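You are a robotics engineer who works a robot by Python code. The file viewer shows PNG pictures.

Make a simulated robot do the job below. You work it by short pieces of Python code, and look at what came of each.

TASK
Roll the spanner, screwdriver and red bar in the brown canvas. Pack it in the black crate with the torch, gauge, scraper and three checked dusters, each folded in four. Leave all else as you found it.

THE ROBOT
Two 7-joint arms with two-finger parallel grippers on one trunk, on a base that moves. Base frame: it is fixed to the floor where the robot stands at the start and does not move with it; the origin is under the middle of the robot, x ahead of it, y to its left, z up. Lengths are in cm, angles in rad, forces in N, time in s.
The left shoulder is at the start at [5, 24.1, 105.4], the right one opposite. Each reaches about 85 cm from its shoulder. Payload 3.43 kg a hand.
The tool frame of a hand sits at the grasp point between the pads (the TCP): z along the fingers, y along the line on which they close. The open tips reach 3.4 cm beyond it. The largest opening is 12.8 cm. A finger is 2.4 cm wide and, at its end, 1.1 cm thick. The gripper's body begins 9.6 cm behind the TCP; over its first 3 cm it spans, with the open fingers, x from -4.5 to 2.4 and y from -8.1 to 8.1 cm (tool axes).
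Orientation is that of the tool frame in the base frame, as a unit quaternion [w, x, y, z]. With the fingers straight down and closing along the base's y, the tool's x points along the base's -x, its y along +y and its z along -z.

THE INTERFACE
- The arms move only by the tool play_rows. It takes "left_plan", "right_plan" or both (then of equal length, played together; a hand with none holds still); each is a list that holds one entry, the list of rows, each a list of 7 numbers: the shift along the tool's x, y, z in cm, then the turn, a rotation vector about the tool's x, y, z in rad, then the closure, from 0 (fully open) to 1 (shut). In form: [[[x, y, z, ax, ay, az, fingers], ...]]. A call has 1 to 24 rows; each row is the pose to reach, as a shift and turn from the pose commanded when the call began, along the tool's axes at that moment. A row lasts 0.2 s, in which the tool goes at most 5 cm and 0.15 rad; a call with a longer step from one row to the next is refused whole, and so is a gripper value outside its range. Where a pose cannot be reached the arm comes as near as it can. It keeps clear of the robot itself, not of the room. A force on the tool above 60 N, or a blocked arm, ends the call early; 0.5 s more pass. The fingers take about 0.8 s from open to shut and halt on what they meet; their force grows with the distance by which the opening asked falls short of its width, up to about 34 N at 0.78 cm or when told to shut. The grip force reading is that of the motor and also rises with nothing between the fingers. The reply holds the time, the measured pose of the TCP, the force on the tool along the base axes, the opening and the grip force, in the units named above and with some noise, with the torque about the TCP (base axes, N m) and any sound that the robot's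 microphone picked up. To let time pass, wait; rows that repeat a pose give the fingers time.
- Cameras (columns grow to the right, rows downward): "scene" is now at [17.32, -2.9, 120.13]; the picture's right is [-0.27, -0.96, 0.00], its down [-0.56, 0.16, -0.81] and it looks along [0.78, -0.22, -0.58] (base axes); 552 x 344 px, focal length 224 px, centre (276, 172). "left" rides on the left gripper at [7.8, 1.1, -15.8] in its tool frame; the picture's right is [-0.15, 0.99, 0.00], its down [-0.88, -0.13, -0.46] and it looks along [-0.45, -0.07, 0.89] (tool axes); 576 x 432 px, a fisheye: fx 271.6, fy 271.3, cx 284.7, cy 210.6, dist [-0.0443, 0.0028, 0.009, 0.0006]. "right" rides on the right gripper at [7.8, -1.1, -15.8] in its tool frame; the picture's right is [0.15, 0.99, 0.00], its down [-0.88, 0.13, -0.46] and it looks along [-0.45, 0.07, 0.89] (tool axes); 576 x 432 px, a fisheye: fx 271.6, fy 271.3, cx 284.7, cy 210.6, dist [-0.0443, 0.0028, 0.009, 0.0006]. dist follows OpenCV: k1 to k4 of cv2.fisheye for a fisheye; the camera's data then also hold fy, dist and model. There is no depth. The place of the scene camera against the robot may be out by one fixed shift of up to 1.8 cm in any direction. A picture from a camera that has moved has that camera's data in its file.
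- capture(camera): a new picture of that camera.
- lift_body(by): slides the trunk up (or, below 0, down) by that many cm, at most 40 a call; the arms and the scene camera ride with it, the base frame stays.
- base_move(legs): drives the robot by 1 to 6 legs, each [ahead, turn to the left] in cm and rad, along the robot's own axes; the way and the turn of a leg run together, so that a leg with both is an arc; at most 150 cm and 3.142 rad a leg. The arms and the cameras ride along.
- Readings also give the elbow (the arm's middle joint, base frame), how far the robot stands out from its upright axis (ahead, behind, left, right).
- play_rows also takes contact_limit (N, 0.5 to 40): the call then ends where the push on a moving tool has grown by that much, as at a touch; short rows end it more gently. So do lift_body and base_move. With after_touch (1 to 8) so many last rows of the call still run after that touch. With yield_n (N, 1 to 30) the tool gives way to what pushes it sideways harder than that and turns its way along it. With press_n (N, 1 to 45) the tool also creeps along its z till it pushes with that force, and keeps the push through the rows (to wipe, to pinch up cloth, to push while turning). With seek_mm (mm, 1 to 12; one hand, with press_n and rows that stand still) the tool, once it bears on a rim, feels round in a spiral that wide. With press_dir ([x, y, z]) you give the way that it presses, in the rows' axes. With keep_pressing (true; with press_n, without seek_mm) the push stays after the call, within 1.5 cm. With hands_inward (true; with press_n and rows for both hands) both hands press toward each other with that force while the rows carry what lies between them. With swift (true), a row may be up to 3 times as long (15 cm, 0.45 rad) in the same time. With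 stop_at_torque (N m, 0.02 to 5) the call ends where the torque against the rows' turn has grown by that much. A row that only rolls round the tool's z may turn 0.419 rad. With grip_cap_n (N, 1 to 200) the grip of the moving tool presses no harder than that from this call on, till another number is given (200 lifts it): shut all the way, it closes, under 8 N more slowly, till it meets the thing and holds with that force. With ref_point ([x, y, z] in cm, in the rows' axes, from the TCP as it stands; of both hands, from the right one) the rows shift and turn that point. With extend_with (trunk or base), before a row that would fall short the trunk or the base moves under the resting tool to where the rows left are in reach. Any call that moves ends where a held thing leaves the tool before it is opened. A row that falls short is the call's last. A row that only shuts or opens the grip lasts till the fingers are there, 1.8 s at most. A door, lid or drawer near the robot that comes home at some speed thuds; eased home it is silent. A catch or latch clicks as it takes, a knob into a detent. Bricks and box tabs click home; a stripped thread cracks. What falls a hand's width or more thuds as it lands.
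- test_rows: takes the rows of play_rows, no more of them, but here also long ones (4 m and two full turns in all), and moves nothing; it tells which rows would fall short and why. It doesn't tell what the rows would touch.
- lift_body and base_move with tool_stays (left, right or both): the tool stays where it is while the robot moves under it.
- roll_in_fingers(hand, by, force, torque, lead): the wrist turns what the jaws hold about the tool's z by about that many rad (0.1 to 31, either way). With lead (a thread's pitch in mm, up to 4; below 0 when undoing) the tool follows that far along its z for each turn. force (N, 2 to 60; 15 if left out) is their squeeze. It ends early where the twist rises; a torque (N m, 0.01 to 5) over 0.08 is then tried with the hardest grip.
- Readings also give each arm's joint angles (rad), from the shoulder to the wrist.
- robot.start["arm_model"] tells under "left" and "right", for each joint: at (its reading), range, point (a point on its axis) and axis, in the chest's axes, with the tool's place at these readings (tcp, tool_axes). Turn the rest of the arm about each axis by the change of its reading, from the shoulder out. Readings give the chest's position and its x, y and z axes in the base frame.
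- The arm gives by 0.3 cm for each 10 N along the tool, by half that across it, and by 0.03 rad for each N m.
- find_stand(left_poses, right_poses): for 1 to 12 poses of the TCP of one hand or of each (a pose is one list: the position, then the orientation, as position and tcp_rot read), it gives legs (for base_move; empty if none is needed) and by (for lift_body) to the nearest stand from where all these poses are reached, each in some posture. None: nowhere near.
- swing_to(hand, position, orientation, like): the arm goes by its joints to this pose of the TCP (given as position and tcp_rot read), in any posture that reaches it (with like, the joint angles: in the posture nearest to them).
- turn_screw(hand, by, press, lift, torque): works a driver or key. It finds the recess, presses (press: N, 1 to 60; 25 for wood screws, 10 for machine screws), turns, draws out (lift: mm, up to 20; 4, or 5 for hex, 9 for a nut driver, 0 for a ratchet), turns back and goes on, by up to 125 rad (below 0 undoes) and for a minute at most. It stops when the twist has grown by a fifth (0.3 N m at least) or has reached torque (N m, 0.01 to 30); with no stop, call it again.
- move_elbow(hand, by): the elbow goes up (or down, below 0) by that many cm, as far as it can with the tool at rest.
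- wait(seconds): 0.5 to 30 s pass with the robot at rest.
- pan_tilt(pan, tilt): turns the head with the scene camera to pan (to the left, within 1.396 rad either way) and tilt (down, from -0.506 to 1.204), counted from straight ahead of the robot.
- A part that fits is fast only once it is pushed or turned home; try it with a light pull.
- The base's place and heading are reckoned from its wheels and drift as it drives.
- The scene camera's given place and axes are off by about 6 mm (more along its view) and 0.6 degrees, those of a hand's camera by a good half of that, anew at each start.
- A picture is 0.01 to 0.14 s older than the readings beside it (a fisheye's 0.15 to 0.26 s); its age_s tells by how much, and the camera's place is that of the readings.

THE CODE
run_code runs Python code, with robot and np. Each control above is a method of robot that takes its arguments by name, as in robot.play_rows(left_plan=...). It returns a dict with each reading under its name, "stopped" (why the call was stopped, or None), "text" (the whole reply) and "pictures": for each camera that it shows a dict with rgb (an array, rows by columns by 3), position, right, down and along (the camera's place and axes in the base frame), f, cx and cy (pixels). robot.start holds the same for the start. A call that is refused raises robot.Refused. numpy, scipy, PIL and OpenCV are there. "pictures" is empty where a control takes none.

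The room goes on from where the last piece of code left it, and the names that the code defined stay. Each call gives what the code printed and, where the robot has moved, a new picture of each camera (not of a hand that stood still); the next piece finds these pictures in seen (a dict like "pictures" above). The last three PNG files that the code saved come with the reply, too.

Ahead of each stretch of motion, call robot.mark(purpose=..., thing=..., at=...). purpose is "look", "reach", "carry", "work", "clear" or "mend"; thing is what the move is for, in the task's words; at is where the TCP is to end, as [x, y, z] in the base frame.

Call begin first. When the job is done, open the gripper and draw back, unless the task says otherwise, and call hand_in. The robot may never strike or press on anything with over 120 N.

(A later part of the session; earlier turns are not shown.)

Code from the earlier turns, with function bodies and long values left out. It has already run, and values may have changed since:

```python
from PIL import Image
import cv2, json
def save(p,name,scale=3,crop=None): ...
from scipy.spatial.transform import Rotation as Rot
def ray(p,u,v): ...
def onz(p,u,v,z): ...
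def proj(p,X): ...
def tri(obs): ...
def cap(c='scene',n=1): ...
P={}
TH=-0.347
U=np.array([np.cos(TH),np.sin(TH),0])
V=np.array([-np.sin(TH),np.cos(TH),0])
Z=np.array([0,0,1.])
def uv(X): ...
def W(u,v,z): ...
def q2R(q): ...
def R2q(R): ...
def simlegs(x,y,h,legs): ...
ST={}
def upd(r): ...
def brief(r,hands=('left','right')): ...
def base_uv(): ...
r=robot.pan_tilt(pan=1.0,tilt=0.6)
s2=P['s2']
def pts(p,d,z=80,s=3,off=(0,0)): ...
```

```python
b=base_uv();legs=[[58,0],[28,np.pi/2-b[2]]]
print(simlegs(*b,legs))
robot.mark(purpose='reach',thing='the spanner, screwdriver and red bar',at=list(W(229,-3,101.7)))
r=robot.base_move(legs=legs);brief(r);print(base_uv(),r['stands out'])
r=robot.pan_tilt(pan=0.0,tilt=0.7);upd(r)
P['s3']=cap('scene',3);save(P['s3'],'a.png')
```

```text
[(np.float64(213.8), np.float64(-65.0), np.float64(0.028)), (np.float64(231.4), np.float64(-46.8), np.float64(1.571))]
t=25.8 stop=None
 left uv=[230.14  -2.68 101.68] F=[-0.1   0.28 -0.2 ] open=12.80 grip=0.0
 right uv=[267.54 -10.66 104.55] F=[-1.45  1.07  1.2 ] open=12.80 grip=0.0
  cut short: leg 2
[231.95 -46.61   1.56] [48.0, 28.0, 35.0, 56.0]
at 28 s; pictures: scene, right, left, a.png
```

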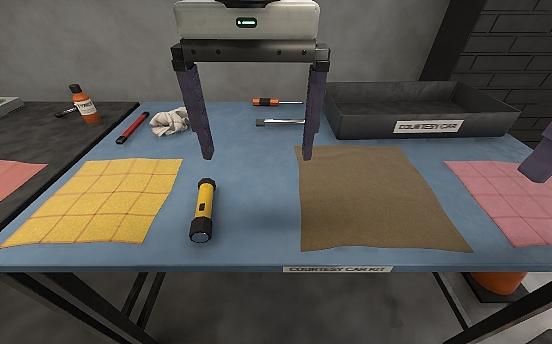

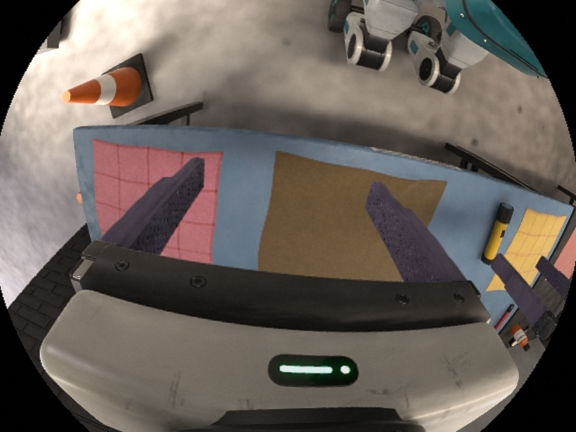

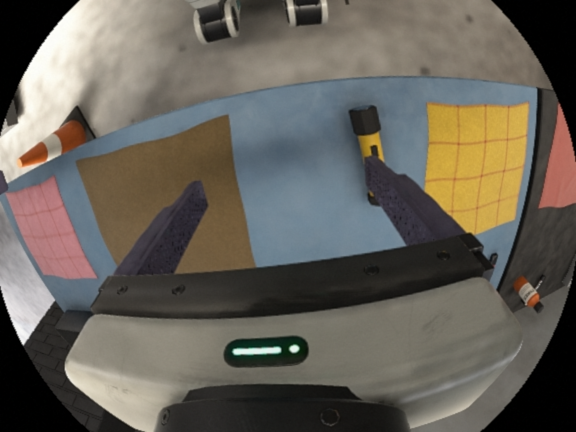

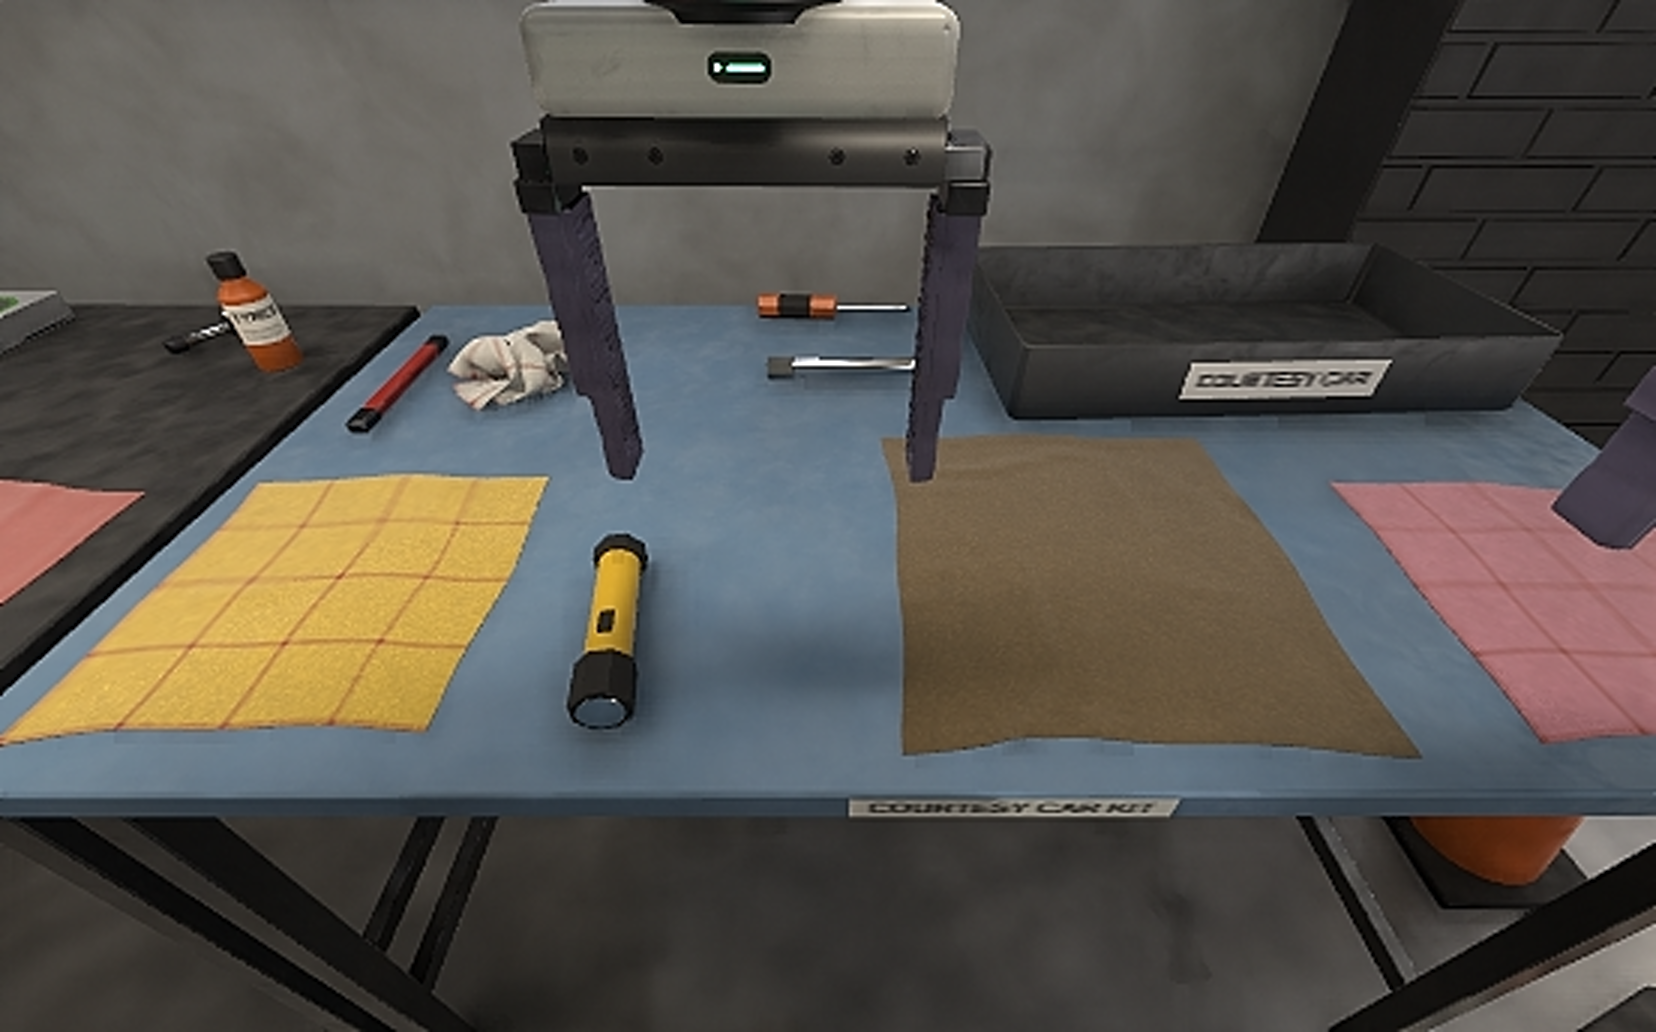

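```python
P['s3']=s3=cap('scene',8);P['l3']=cap('left',4);P['r3']=cap('right',4)
save(s3,'a.png',8,(40,75,220,165));save(s3,'b.png',8,(230,75,410,165));save(P['l3'],'c.png',3)
```

```text
at 28 s; pictures: a.png, b.png, c.png
```

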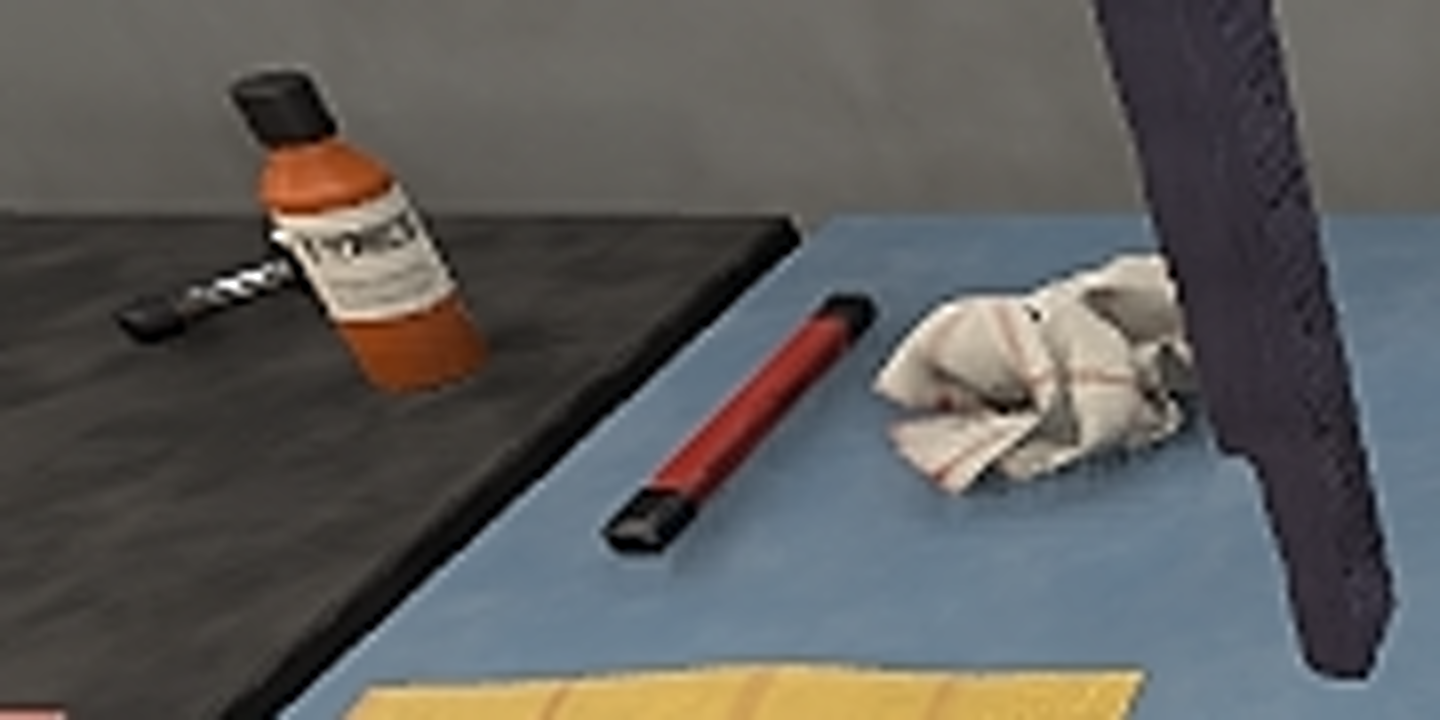

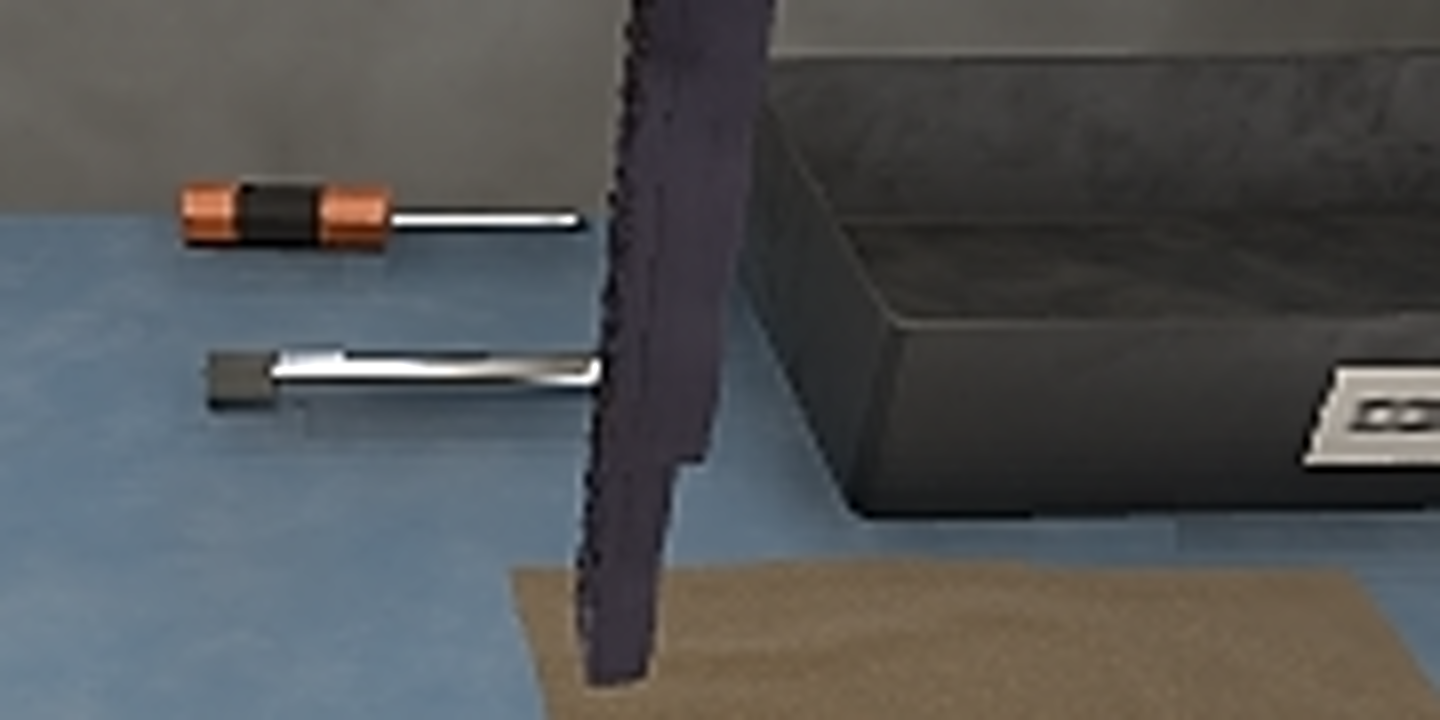

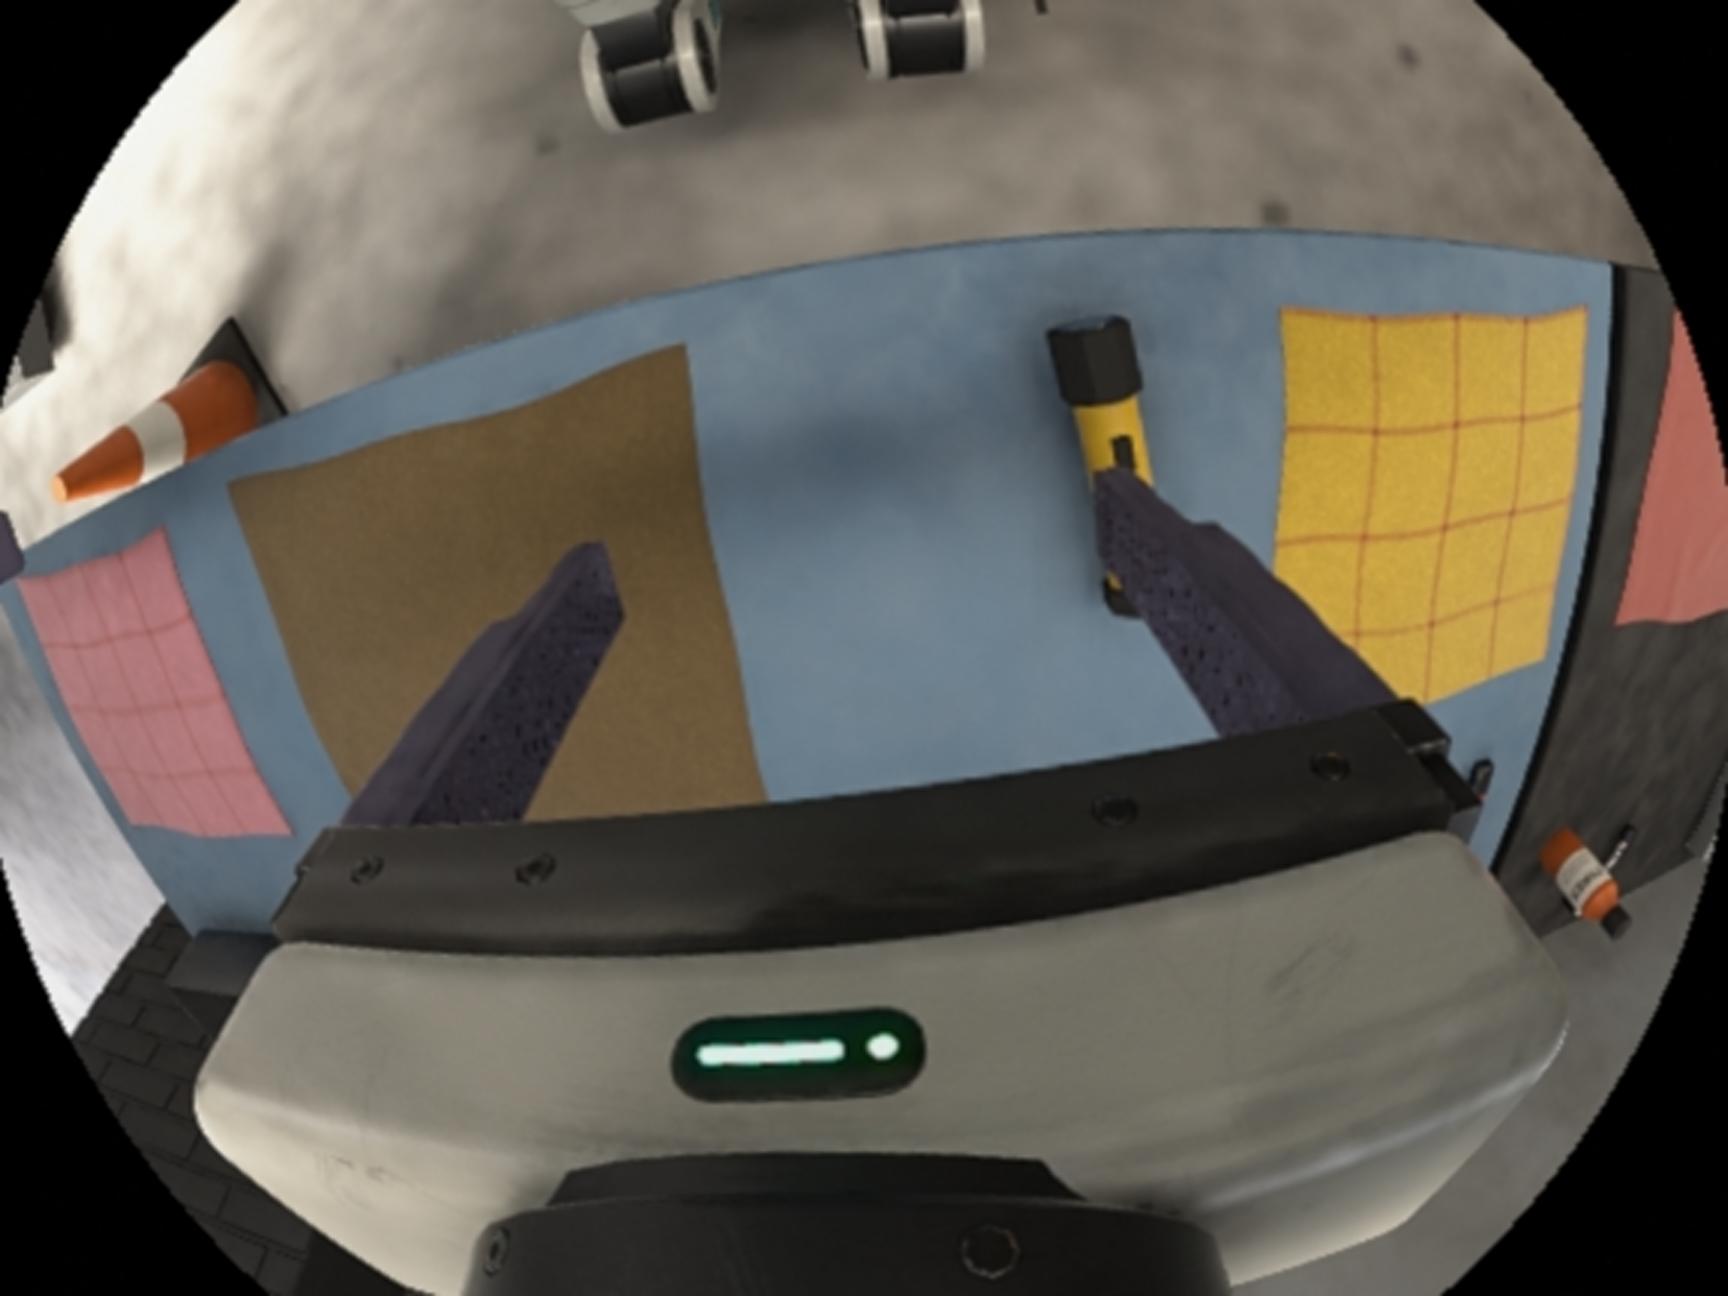

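```python
save(P['r3'],'c.png',3)
def px(x,y,s=3,off=(0,0)): return ((x+.5)/s-.5+off[0],(y+.5)/s-.5+off[1])
```

```text
at 28 s; pictures: c.png
```

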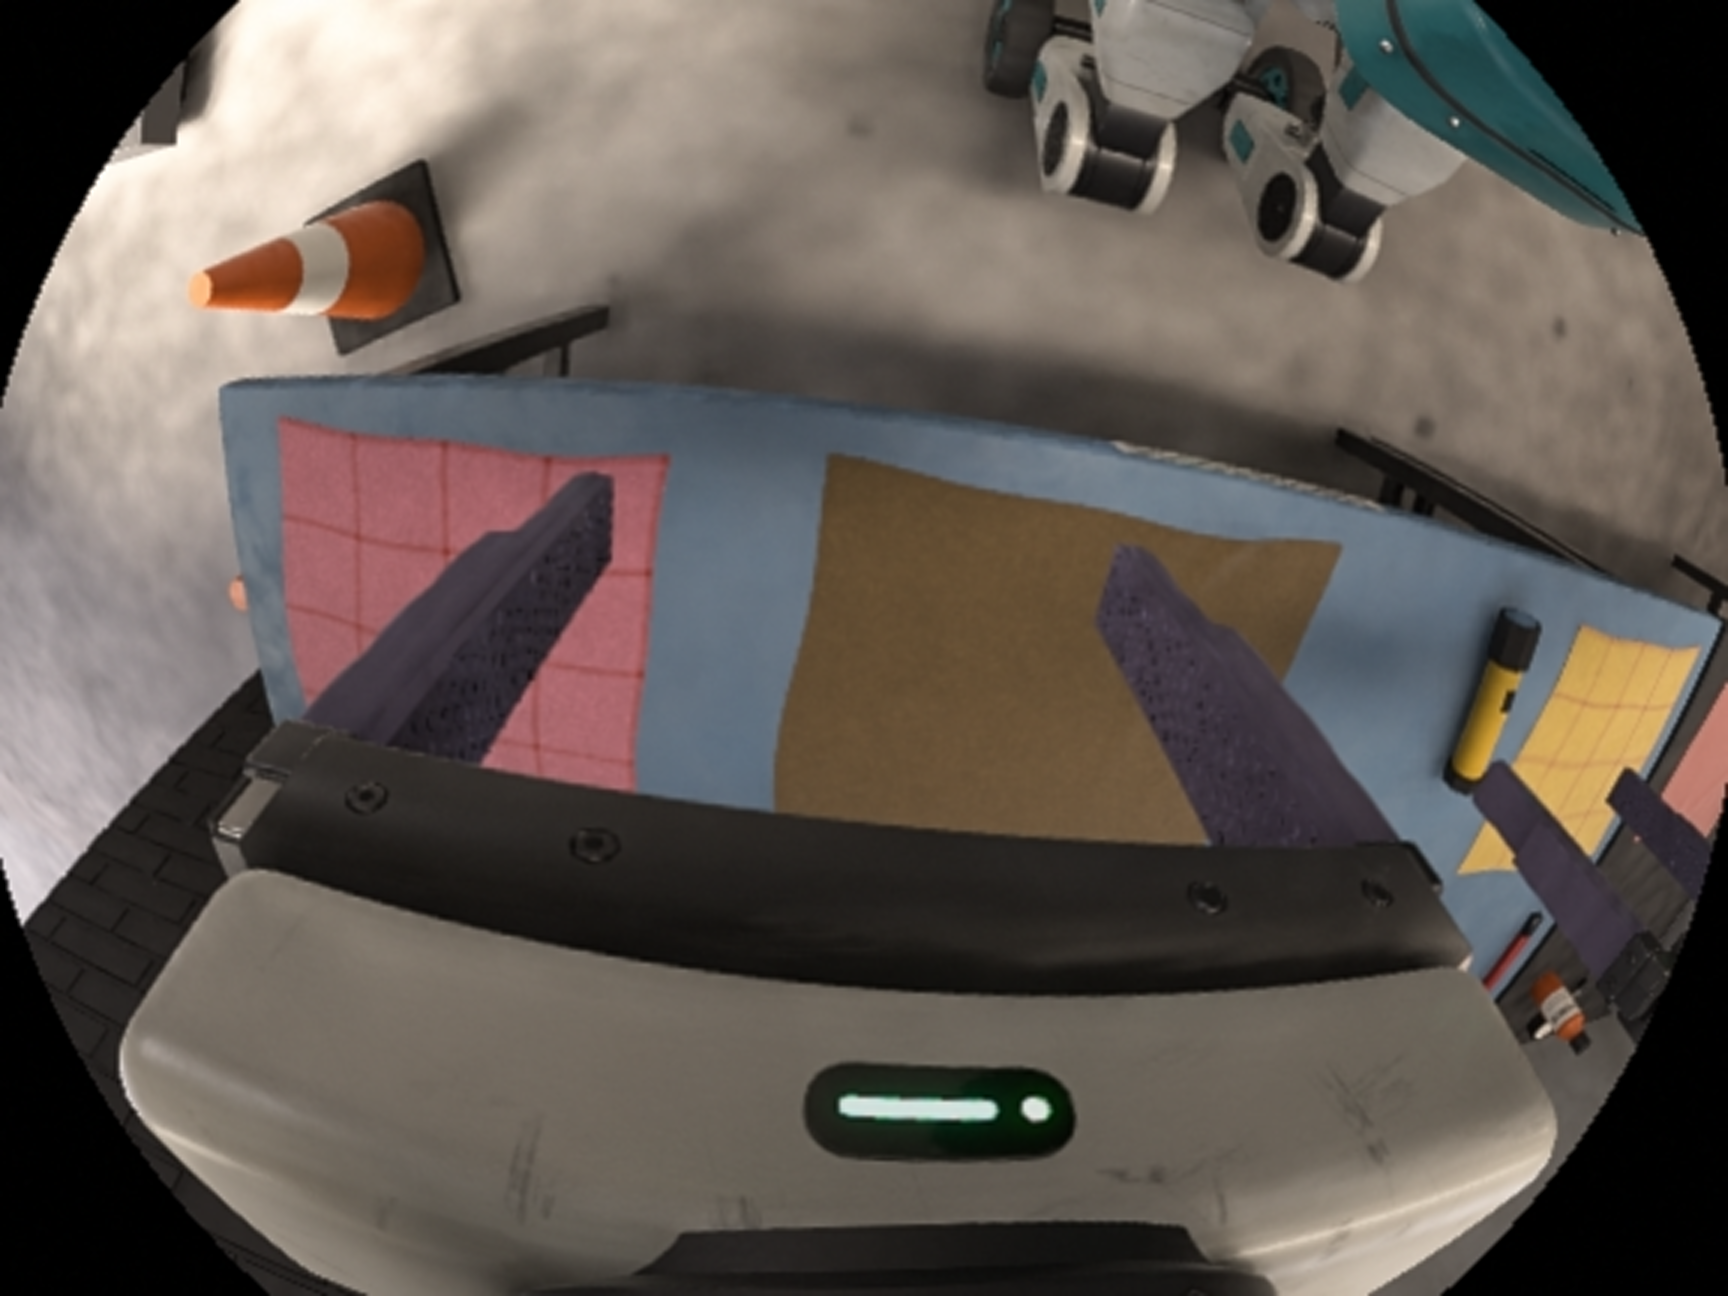

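```python
l3,r3=P['l3'],P['r3']
M=dict(cnl=((903,755),(686,344),(1341,545)),cnr=((1421,758),(229,485),(829,454)),pnl=((1543,744),(164,527),(669,456)),pnr=(None,(17,579),(279,417)),
 ynr=((427,732),(1281,307),(1581,626)),ynl=((-2,746),(1587,305),(1701,648)),yfr=((549,477),None,(1458,874)),pfl=((1331,483),(291,835),None),yfl=((259,484),(1544,659),None),
 y11=((379,641),(1377,432),None),y22=((341,576),(1446,527),None))
for n,(a,b,c) in M.items():
    if b and c:
        X,e=tri([(l3,*px(*b)),(r3,*px(*c))]);print(n,'LR',uv(X),np.round(e,2), 'scene at that z',uv(onz(s3,*px(*a),X[2])) if a else None)
for n,(a,b,c) in M.items():
    print(n,[uv(onz(p,*px(*t),80.2))[:2] if t else None for p,t in ((s3,a),(l3,b),(r3,c))])
print(uv(s3['position']),uv(l3['position']),uv(r3['position']))
```

```text
cnl LR [237.28  -7.69  80.13] [0.2 0.2] scene at that z [237.13  -6.56  80.13]
cnr LR [268.5   -7.64  79.68] [0.22 0.22] scene at that z [270.4   -6.99  79.68]
pnl LR [276.84  -6.66  79.68] [0.17 0.17] scene at that z [279.06  -6.12  79.68]
pnr LR [303.41  -7.78  79.33] [0.11 0.11] scene at that z None
ynr LR [208.5   -6.41  80.69] [0.16 0.16] scene at that z [206.45  -4.82  80.69]
ynl LR [183.9   -7.56  81.09] [0.22 0.22] scene at that z [180.2   -5.68  81.09]
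cnl [array([237.12,  -6.6 ]), array([237.3,  -7.5]), array([237.32,  -7.91])]
cnr [array([269.9 ,  -7.28]), array([268.05,  -7.46]), array([268.46,  -8.  ])]
pnl [array([278.44,  -6.42]), array([276.27,  -6.54]), array([276.7 ,  -6.98])]
pnr [None, array([301.79,  -7.74]), array([302.62,  -8.11])]
ynr [array([206.13,  -4.5 ]), array([208.26,  -6.2 ]), array([207.73,  -6.42])]
ynl [array([179.  ,  -5.12]), array([182.89,  -7.28]), array([181.87,  -7.52])]
yfr [array([205.64,  23.37]), None, array([206.9 ,  19.53])]
pfl [array([281.03,  21.31]), array([278.25,  19.15]), None]
yfl [array([178.19,  22.65]), array([182.35,  18.43]), None]
y11 [array([199.22,   3.18]), array([201.94,   0.72]), None]
y22 [array([192.75,  10.04]), array([195.73,   6.9 ]), None]
[232.08 -29.46 119.31] [228.9  -10.3  117.44] [268.48 -18.43 120.44]
at 28 s; pictures: none, as the robot has not moved
```

```python
def pose(h,st=None):
    st=st or ST
    return np.array(st[h+'_position'],float),q2R(st[h+'_tcp_rot'])
def tipbox(h,st=None):
    st=st or ST
    p,R=pose(h,st);o=st[h+'_opening']/2
    return [np.array([p+R@np.array([x,s*(o+t),3.4]) for x,t in((1.2,0),(-1.2,0),(-1.2,1.1),(1.2,1.1))]) for s in(1,-1)]
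def overlay(p,polys,name,scale=6,crop=None,col=(0,255,0),ret=False):
    im=p['rgb'];o=np.array([0,0])
    if crop: im=im[crop[1]:crop[3],crop[0]:crop[2]];o=np.array(crop[:2])
    im=cv2.resize(np.ascontiguousarray(im),None,fx=scale,fy=scale,interpolation=cv2.INTER_CUBIC)
    for poly in polys:
        q=((proj(p,poly)-o+.5)*scale-.5).round().astype(np.int32)
        if q.ndim==1: cv2.circle(im,tuple(int(a) for a in q),4,col,1)
        else: cv2.polylines(im,[q],True,col,1)
    if ret: return im
    Image.fromarray(im).save(name)
ST3=dict(ST)
overlay(s3,tipbox('left'),'a.png',10,(185,120,335,180))
a=overlay(l3,tipbox('left'),'',6,(170,140,410,230),ret=True);b=overlay(r3,tipbox('right'),'',6,(170,140,410,230),ret=True)
Image.fromarray(np.vstack([a,b])).save('b.png')
overlay(s3,tipbox('right'),'c.png',10,(490,140,552,200))
```

```text
at 28 s; pictures: a.png, b.png, c.png
```

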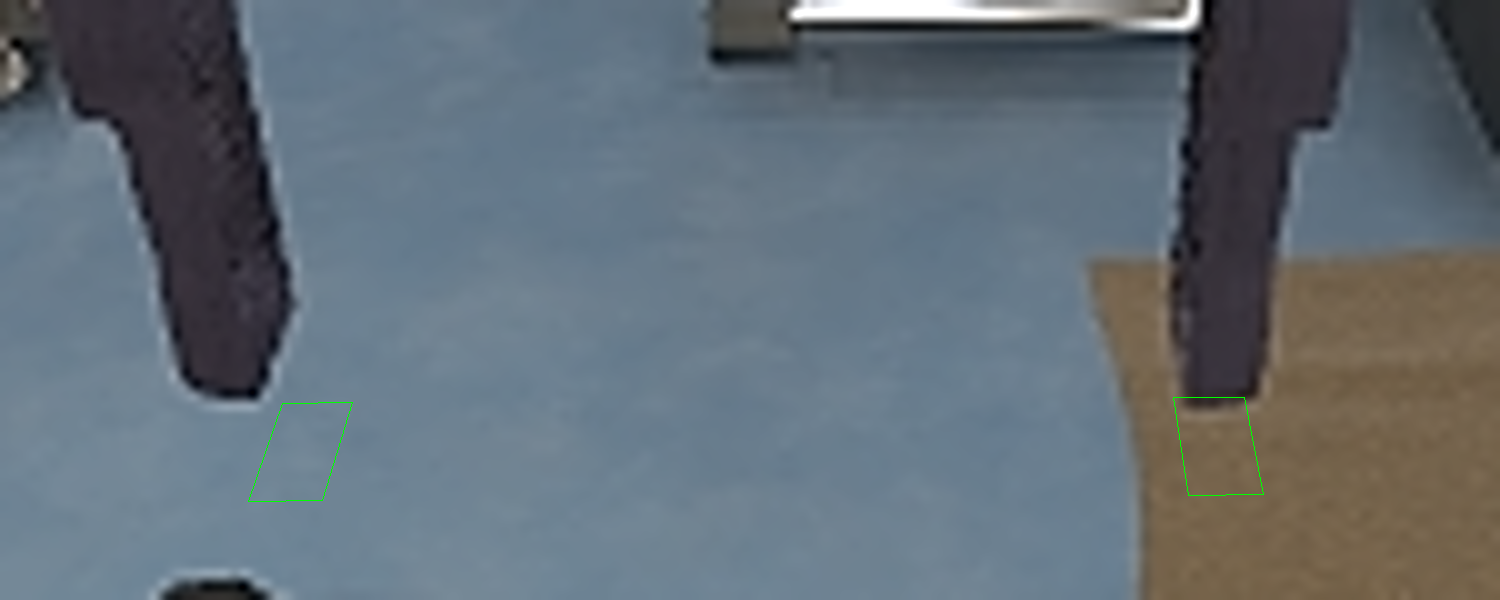

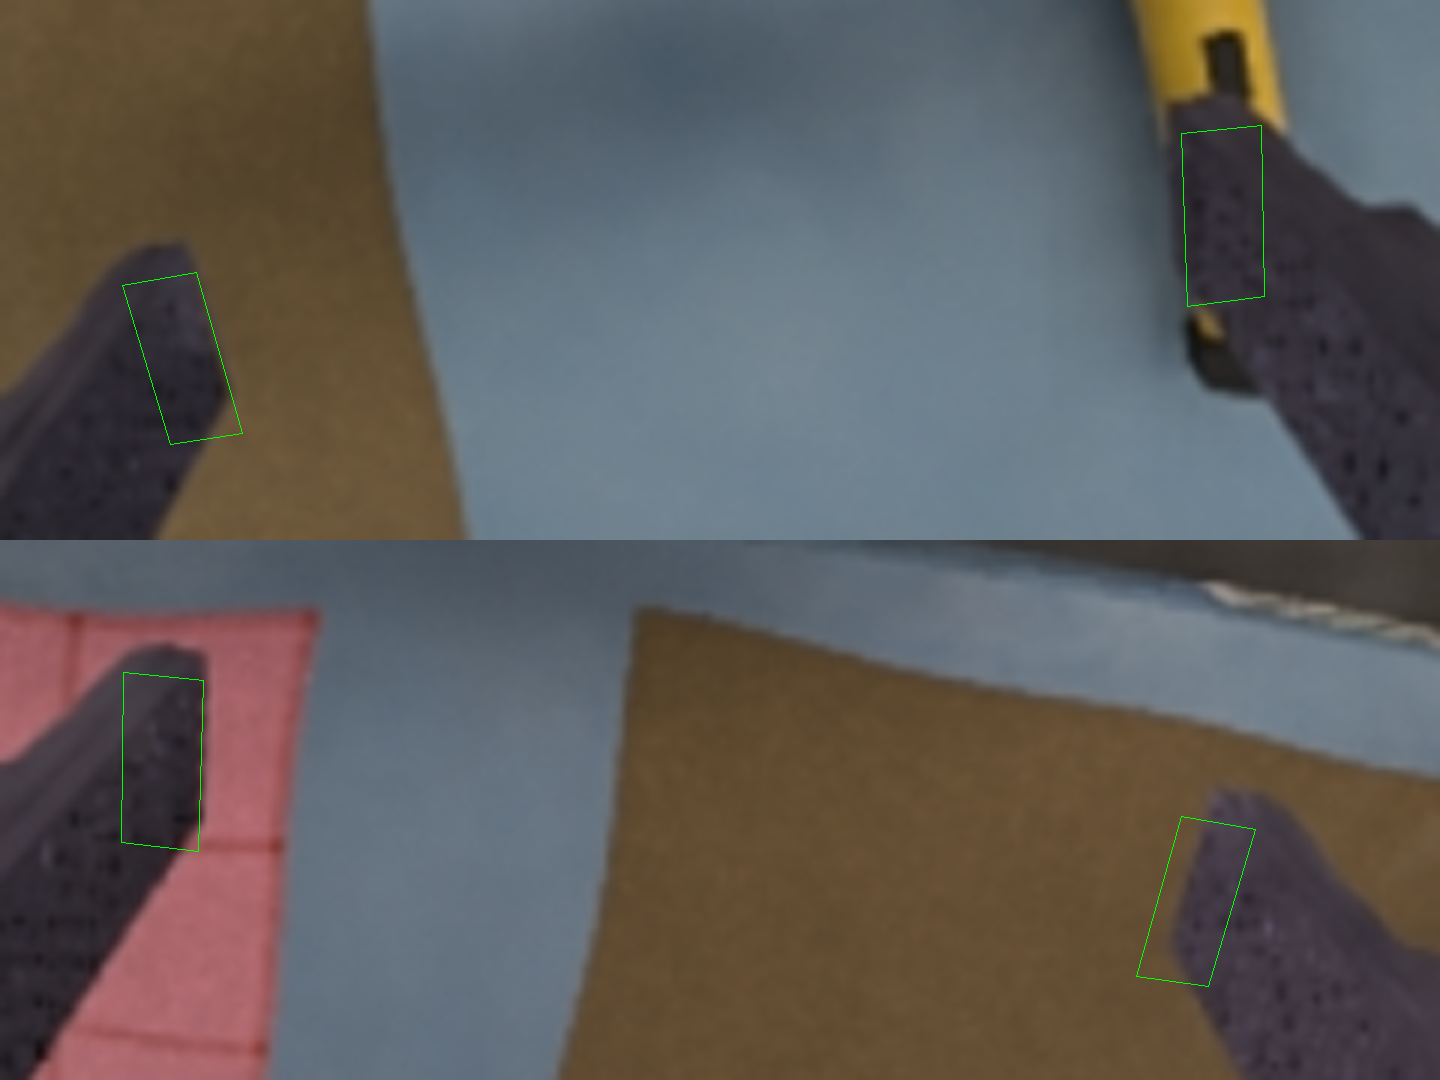

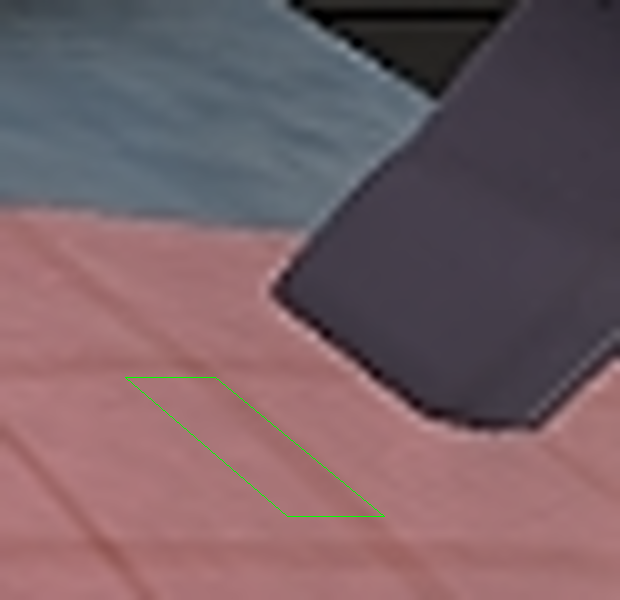

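```python
from scipy.optimize import least_squares
CAL=np.zeros(6*3+3)  # scene, left, right (dt cam, rot cam), scene shift in robot frame
def tag(p,cam,st=None):
    st=st or ST
    p['cam']=cam;p['heading']=st['robot x, y, heading'][2];return p
def fix(p,cal=None):
    cal=CAL if cal is None else cal
    i=dict(scene=0,left=6,right=12)[p['cam']]
    Rc=np.stack([p['right'],p['down'],p['along']],1)
    q=dict(p);pos=p['position']+Rc@cal[i:i+3]
    if i==0: pos=pos+Rot.from_rotvec([0,0,p['heading']]).apply(cal[18:21])
    Rn=Rc@Rot.from_rotvec(cal[i+3:i+6]).as_matrix()
    q['position']=pos;q['right'],q['down'],q['along']=Rn.T
    return q
tag(s3,'scene');tag(l3,'left');tag(r3,'right')
for k,c in(('s0','scene'),('l0','left'),('r0','right')): tag(P[k],c,robot.start)
KNOWN=[] # (pic, pixel, X, sigma px)
def T(h,x,y,z=3.4,st=None): p,R=pose(h,st);return p+R@np.array([x,y,z])
for t,X in(((265,400),T('left',1.2,6.4)),((296,300),T('left',-1.2,6.4)),((185,398),T('left',1.2,7.5)),((1184,408),T('left',1.2,-6.4)),((1262,406),T('left',1.2,-7.5))):
    KNOWN.append((s3,px(*t,10,(185,120)),X,1.0))
for t,X in(((268,290),T('right',-1.2,7.5)),((435,428),T('right',1.2,7.5)),((540,430),T('right',1.2,6.4))):
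    KNOWN.append((s3,px(*t,10,(490,140)),X,1.2))
for p,h,L in((l3,'left',((187,241),(228,395),(1168,103),(1172,272))),(r3,'right',((205,110),(204,282),(1213,250),(1171,408)))):
    for t,(x,y) in zip(L,((1.2,-6.4),(-1.2,-6.4),(1.2,6.4),(-1.2,6.4))):
        KNOWN.append((p,px(*t,6,(170,140)),T(h,x,y),1.0))
TRACKS=[] # (list of (pic,pixel), z offset over table or None)
for n,(a,b,c) in M.items():
    TRACKS.append(([(p,px(*t)) for p,t in((s3,a),(l3,b),(r3,c)) if t],0.15))
TRACKS.append(([(P['s0'],(364.5,233)),(P['r0'],px(624,345,2)),(P['l0'],px(198,335,2))],0.15))
TRACKS.append(([(P['s0'],px(724,682)),(P['l0'],px(480,374,2))],0.15))
TRACKS.append(([(P['s0'],px(969,640)),(P['r0'],px(677,440,2)),(P['l0'],px(274,403,2))],None))
TRACKS.append(([(P['s0'],px(942,573)),(P['r0'],px(650,512,2))],None))
HT=80.;HPRIOR=(80,3)
def calibrate():
    global CAL,HT
    X0=[tri([(fix(p),*t) for p,t in o])[0] for o,z in TRACKS]
    sig=np.array([.4,.4,.7,.011,.011,.011]+[.25,.25,.4,.007,.007,.007]*2+[1,1,1])
    def f(x):
        c=x[:21];res=[c/sig,[(x[21]-HPRIOR[0])/HPRIOR[1]]]
        for p,t,X,s in KNOWN: res.append((proj(fix(p,c),X)-t)/s)
        for i,(o,z) in enumerate(TRACKS):
            X=x[22+3*i:25+3*i]
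            for p,t in o: res.append((proj(fix(p,c),X)-t)/0.6)
            if z is not None: res.append([(X[2]-x[21]-z)/0.1])
        return np.concatenate(res)
    s=least_squares(f,np.concatenate([CAL,[HT],np.ravel(X0)]),loss='soft_l1')
    CAL=s.x[:21];HT=s.x[21]
    print('cost',s.cost,'H',HT);print(np.round(CAL[:18].reshape(3,6)*[1,1,1,100,100,100],2),CAL[18:]);return s
s=calibrate();print(s.fun[22:].round(1))
```

```text
cost 19.29662192741406 H 79.83104666942687
[[ 0.58 -0.18  2.35 -0.19 -0.55 -1.11]
 [ 0.21  0.35 -0.08 -0.35 -0.26  0.41]
 [-0.22  0.21  0.53 -0.54 -0.23  0.31]] [-1.37  0.03 -0.74]
[-0.1 -0.3  0.5 -0.1  0.  -0.2 -0.6 -0.7 -0.5 -0.5 -0.6  0.1  0.7  0.7  0.7  0.6  0.   0.3  0.9  1.5 -0.5 -0.7  0.2 -0.1  0.9 -0.2  0.1  0.5 -0.3
 -0.7 -1.   0.4 -0.1 -0.4 -0.7 -0.3  0.9  0.4 -1.  -0.7 -0.5 -1.4 -0.9 -0.2 -0.  -0.2 -0.5 -0.7 -0.6 -0.6 -0.3 -0.3 -0.1  0.   0.1  0.  -0.1  0.
 -0.2 -0.3 -0.3  0.1  0.5 -0.3 -0.2 -0.3 -0.3 -0.6  0.1 -0.2 -0.2  0.  -0.3  0.5 -0.5  0.2  0.2  0.3  0.5  0.5  0.3  0.2  0.5  0.1  0.7 -0.1 -0.
  0.4  0.4  0.4  0.1  0.1 -0.2  0.6 -0.2  0.4  0.2  0.6  0.7 -0.   0.4  0.5  0.1  0.2  0.6  0.6  0.4  0.3  0.2  0.5 -0.2  0.   0.2  0.3 -0.2 -0.1
 -0.1 -0.  -0.1]
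at 28 s; pictures: none, as the robot has not moved
```

```python
def calibrate():
    global CAL,HT
    X0=[tri([(fix(p),*t) for p,t in o])[0] for o,z in TRACKS]
    sig=np.array([.4,.4,.7,.011,.011,.011]+[.25,.25,.4,.007,.007,.007]*2+[1,1,1])
    def f(x):
        c=x[:21];res=[c/sig,[(x[21]-HPRIOR[0])/HPRIOR[1]]]
        for p,t,X,s in KNOWN: res.append((proj(fix(p,c),X)-t)/s)
        for i,(o,z) in enumerate(TRACKS):
            X=x[22+3*i:25+3*i]
            for p,t in o: res.append((proj(fix(p,c),X)-t)/0.7)
            if z is not None: res.append([(X[2]-x[21]-z)/0.1])
        return np.concatenate(res)
    s=least_squares(f,np.concatenate([CAL,[HT],np.ravel(X0)]),x_scale='jac')
    CAL=s.x[:21];HT=s.x[21]
    print('cost',s.cost,'H',HT,'max',np.abs(s.fun[22:]).max());print(np.round(CAL[:18].reshape(3,6)*[1,1,1,100,100,100],2),CAL[18:]);return s
s=calibrate()
def top(p,u0,u1,v0,v1,z=None,s=12,name='a.png',grid=5,marks=(),ret=False,gain=1.0):
    z=HT+.15 if z is None else z
    q=fix(p)
    uu,vv=np.meshgrid(u0+(np.arange(int((u1-u0)*s))+.5)/s,v1-(np.arange(int((v1-v0)*s))+.5)/s)
    X=uu[...,None]*U+vv[...,None]*V+z*Z
    m=proj(q,X).astype(np.float32)
    im=cv2.remap(q['rgb'],m[...,0],m[...,1],cv2.INTER_CUBIC)
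    if gain!=1: im=np.clip(255*(im/255.)**(1/gain),0,255).astype(np.uint8)
    ov=im.copy()
    for a in np.arange(np.ceil(u0/grid)*grid,u1,grid): cv2.line(ov,(int((a-u0)*s),0),(int((a-u0)*s),im.shape[0]),(255,255,255),1)
    for a in np.arange(np.ceil(v0/grid)*grid,v1,grid): cv2.line(ov,(0,int((v1-a)*s)),(im.shape[1],int((v1-a)*s)),(255,255,255),1)
    im=cv2.addWeighted(im,.75,ov,.25,0)
    for a in np.arange(np.ceil(u0/grid)*grid,u1,grid): cv2.putText(im,'%g'%a,(int((a-u0)*s)+2,12),0,.42,(0,255,0),1)
    for a in np.arange(np.ceil(v0/grid)*grid,v1,grid): cv2.putText(im,'%g'%a,(2,int((v1-a)*s)-2),0,.42,(0,255,0),1)
    for a in marks: cv2.drawMarker(im,(int((a[0]-u0)*s),int((v1-a[1])*s)),(255,0,255),cv2.MARKER_CROSS,12,1)
    if ret: return im
    Image.fromarray(im).save(name)
top(s3,150,315,-15,70,s=10)
```

```text
cost 21.674839676431052 H 79.81843913656527 max 1.3424879502994145
[[ 0.38 -0.26  1.62  0.04 -0.55 -1.14]
 [ 0.21  0.33 -0.08 -0.52 -0.23  0.38]
 [-0.21  0.17  0.54 -0.74 -0.25  0.27]] [-0.92 -0.18 -1.33]
at 28 s; pictures: a.png
```

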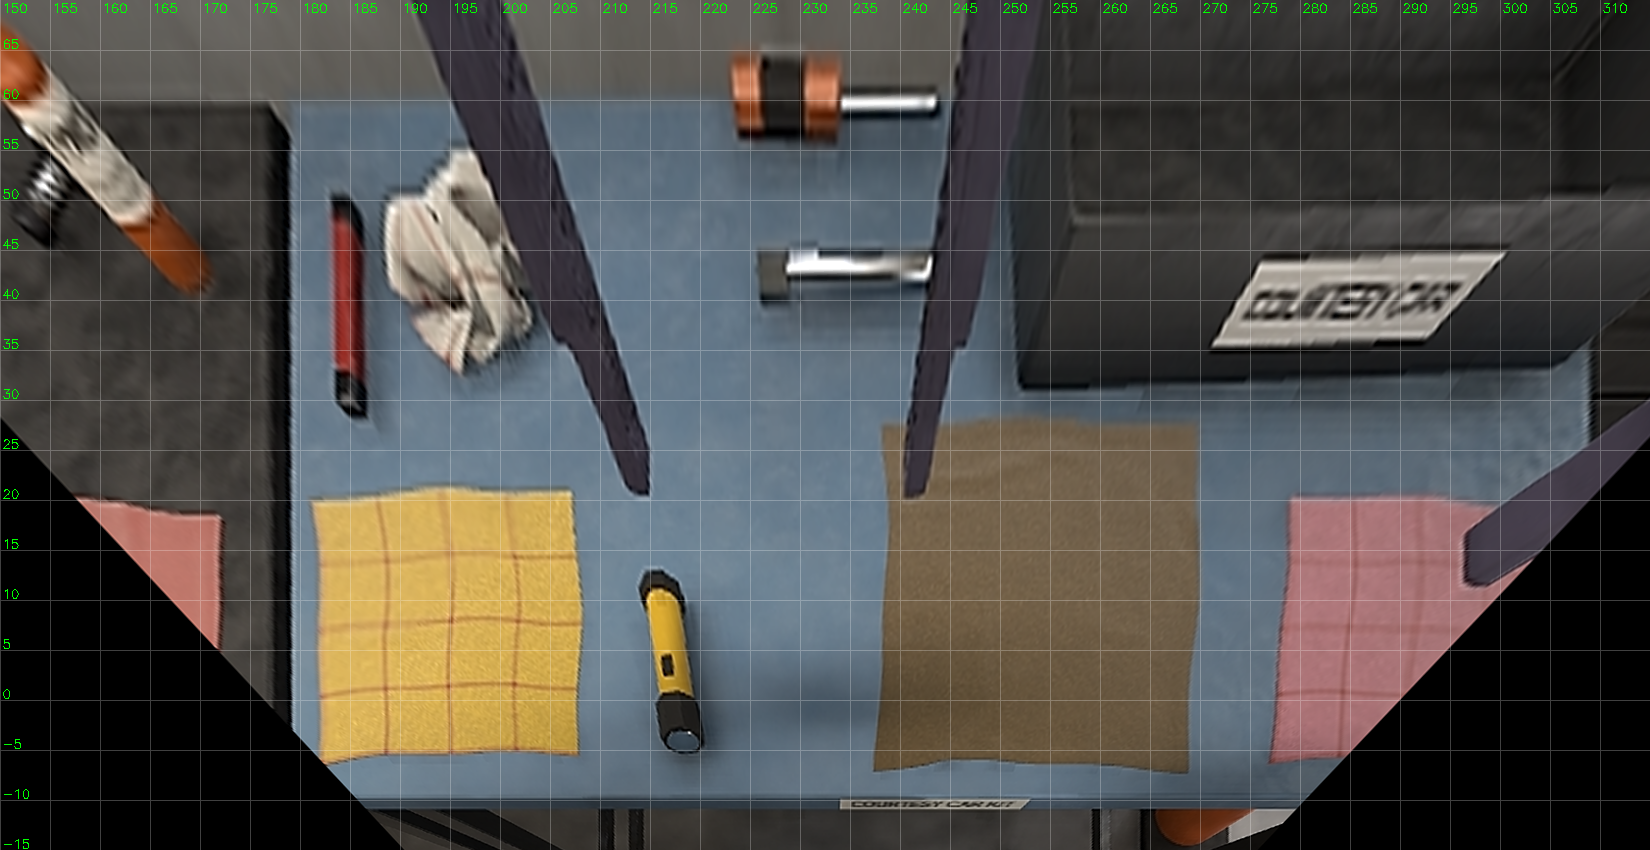

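```python
def toRobot(X,st=None):
    st=st or ST;x,y,h=st['robot x, y, heading']
    return Rot.from_rotvec([0,0,-h]).apply(np.asarray(X,float)-[x,y,0])
q=fix(r3);o=toRobot(q['position']);h=ST['robot x, y, heading'][2]
for t in [(1338,10),(1350,55),(1400,115),(1470,160),(1560,205),(1640,232),(1385,46),(1455,121),(1615,232),(1465,160),(1385,205)]:
    d=Rot.from_rotvec([0,0,-h]).apply(ray(q,*px(*t)))
    print(t,[ (o+d*(y-o[1])/d[1]).round(0).tolist() for y in(-15,-8,0,8)])
def Rtool(yaw=0,pitch=0,roll=0):
    # in the uv frame. yaw 0: camera side (tool +x) toward the robot (-v), closing along u.
    # pitch>0: tips lean along tool -x (away from camera side); roll about tool x
    R0=np.stack([-V,-U,-Z],1)
    return Rot.from_rotvec(yaw*Z).as_matrix()@R0@Rot.from_rotvec([0,-pitch,0]).as_matrix()@Rot.from_rotvec([roll,0,0]).as_matrix()
def ax(R): return np.array([uv(R[:,i]) for i in range(3)])
print(ax(pose('left')[1]),ax(Rtool(0,.3,0)),ax(Rtool(-np.pi/2,0,.3)),sep='\n')
for yaw in(-np.pi/2,np.pi/2):
  for tilt in(0,.3,.5):
    R=Rot.from_rotvec(U*tilt).as_matrix()@Rtool(yaw)
    p=W(230,56.5,80.5)-3.4*R[:,2]
    r=robot.find_stand(left_poses=[list(p)+R2q(R)]);r2=robot.find_stand(right_poses=[list(p)+R2q(R)])
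    print(yaw,tilt,uv(R[:,2]),r['text'][:200],'|',r2['text'][:200])
```

```text
(1338, 10) [[10.0, -15.0, 84.0], [4.0, -8.0, 72.0], [-3.0, 0.0, 58.0], [-10.0, 8.0, 44.0]]
(1350, 55) [[13.0, -15.0, 85.0], [8.0, -8.0, 74.0], [2.0, 0.0, 61.0], [-4.0, 8.0, 48.0]]
(1400, 115) [[17.0, -15.0, 90.0], [13.0, -8.0, 80.0], [9.0, 0.0, 69.0], [4.0, 8.0, 58.0]]
(1470, 160) [[19.0, -15.0, 95.0], [16.0, -8.0, 87.0], [12.0, 0.0, 78.0], [9.0, 8.0, 68.0]]
(1560, 205) [[21.0, -15.0, 100.0], [18.0, -8.0, 94.0], [15.0, 0.0, 87.0], [12.0, 8.0, 79.0]]
(1640, 232) [[22.0, -15.0, 104.0], [19.0, -8.0, 99.0], [16.0, 0.0, 93.0], [13.0, 8.0, 87.0]]
(1385, 46) [[13.0, -15.0, 88.0], [8.0, -8.0, 78.0], [2.0, 0.0, 66.0], [-4.0, 8.0, 54.0]]
(1455, 121) [[18.0, -15.0, 94.0], [14.0, -8.0, 85.0], [9.0, 0.0, 76.0], [5.0, 8.0, 66.0]]
(1615, 232) [[22.0, -15.0, 103.0], [19.0, -8.0, 97.0], [16.0, 0.0, 91.0], [14.0, 8.0, 85.0]]
(1465, 160) [[19.0, -15.0, 95.0], [16.0, -8.0, 87.0], [12.0, 0.0, 77.0], [9.0, 8.0, 68.0]]
(1385, 205) [[21.0, -15.0, 90.0], [19.0, -8.0, 80.0], [16.0, 0.0, 69.0], [13.0, 8.0, 57.0]]
[[-0.01 -1.   -0.  ]
 [-1.    0.01 -0.  ]
 [ 0.    0.   -1.  ]]
[[ 0.   -0.96 -0.3 ]
 [-1.   -0.    0.  ]
 [-0.    0.3  -0.96]]
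[[-1.   -0.    0.  ]
 [-0.    0.96 -0.3 ]
 [ 0.   -0.3  -0.96]]
-1.5707963267948966 0 [ 0.  0. -1.] legs: None
by: None | legs: None
by: None
-1.5707963267948966 0.3 [-0.    0.3  -0.96] legs: [[15.0, 0.0], [0.0, -1.047]]
by: 0.0 | legs: [[0.0, 0.464], [16.77, 0.0], [0.0, 0.583]]
by: 0.0
-1.5707963267948966 0.5 [-0.    0.48 -0.88] legs: [[15.0, 0.0], [0.0, -1.047]]
by: 0.0 | legs: [[0.0, 0.464], [16.77, 0.0], [0.0, 0.583]]
by: 0.0
1.5707963267948966 0 [ 0.  0. -1.] legs: None
by: None | legs: None
by: None
1.5707963267948966 0.3 [-0.    0.3  -0.96] legs: [[15.0, 0.0], [0.0, -1.047]]
by: 0.0 | legs: [[0.0, 0.464], [16.77, 0.0], [0.0, 0.583]]
by: 0.0
1.5707963267948966 0.5 [-0.    0.48 -0.88] legs: [[15.0, 0.0], [0.0, -1.047]]
by: 0.0 | legs: [[0.0, 0.464], [16.77, 0.0], [0.0, 0.583]]
by: 0.0
at 28 s; pictures: scene
```

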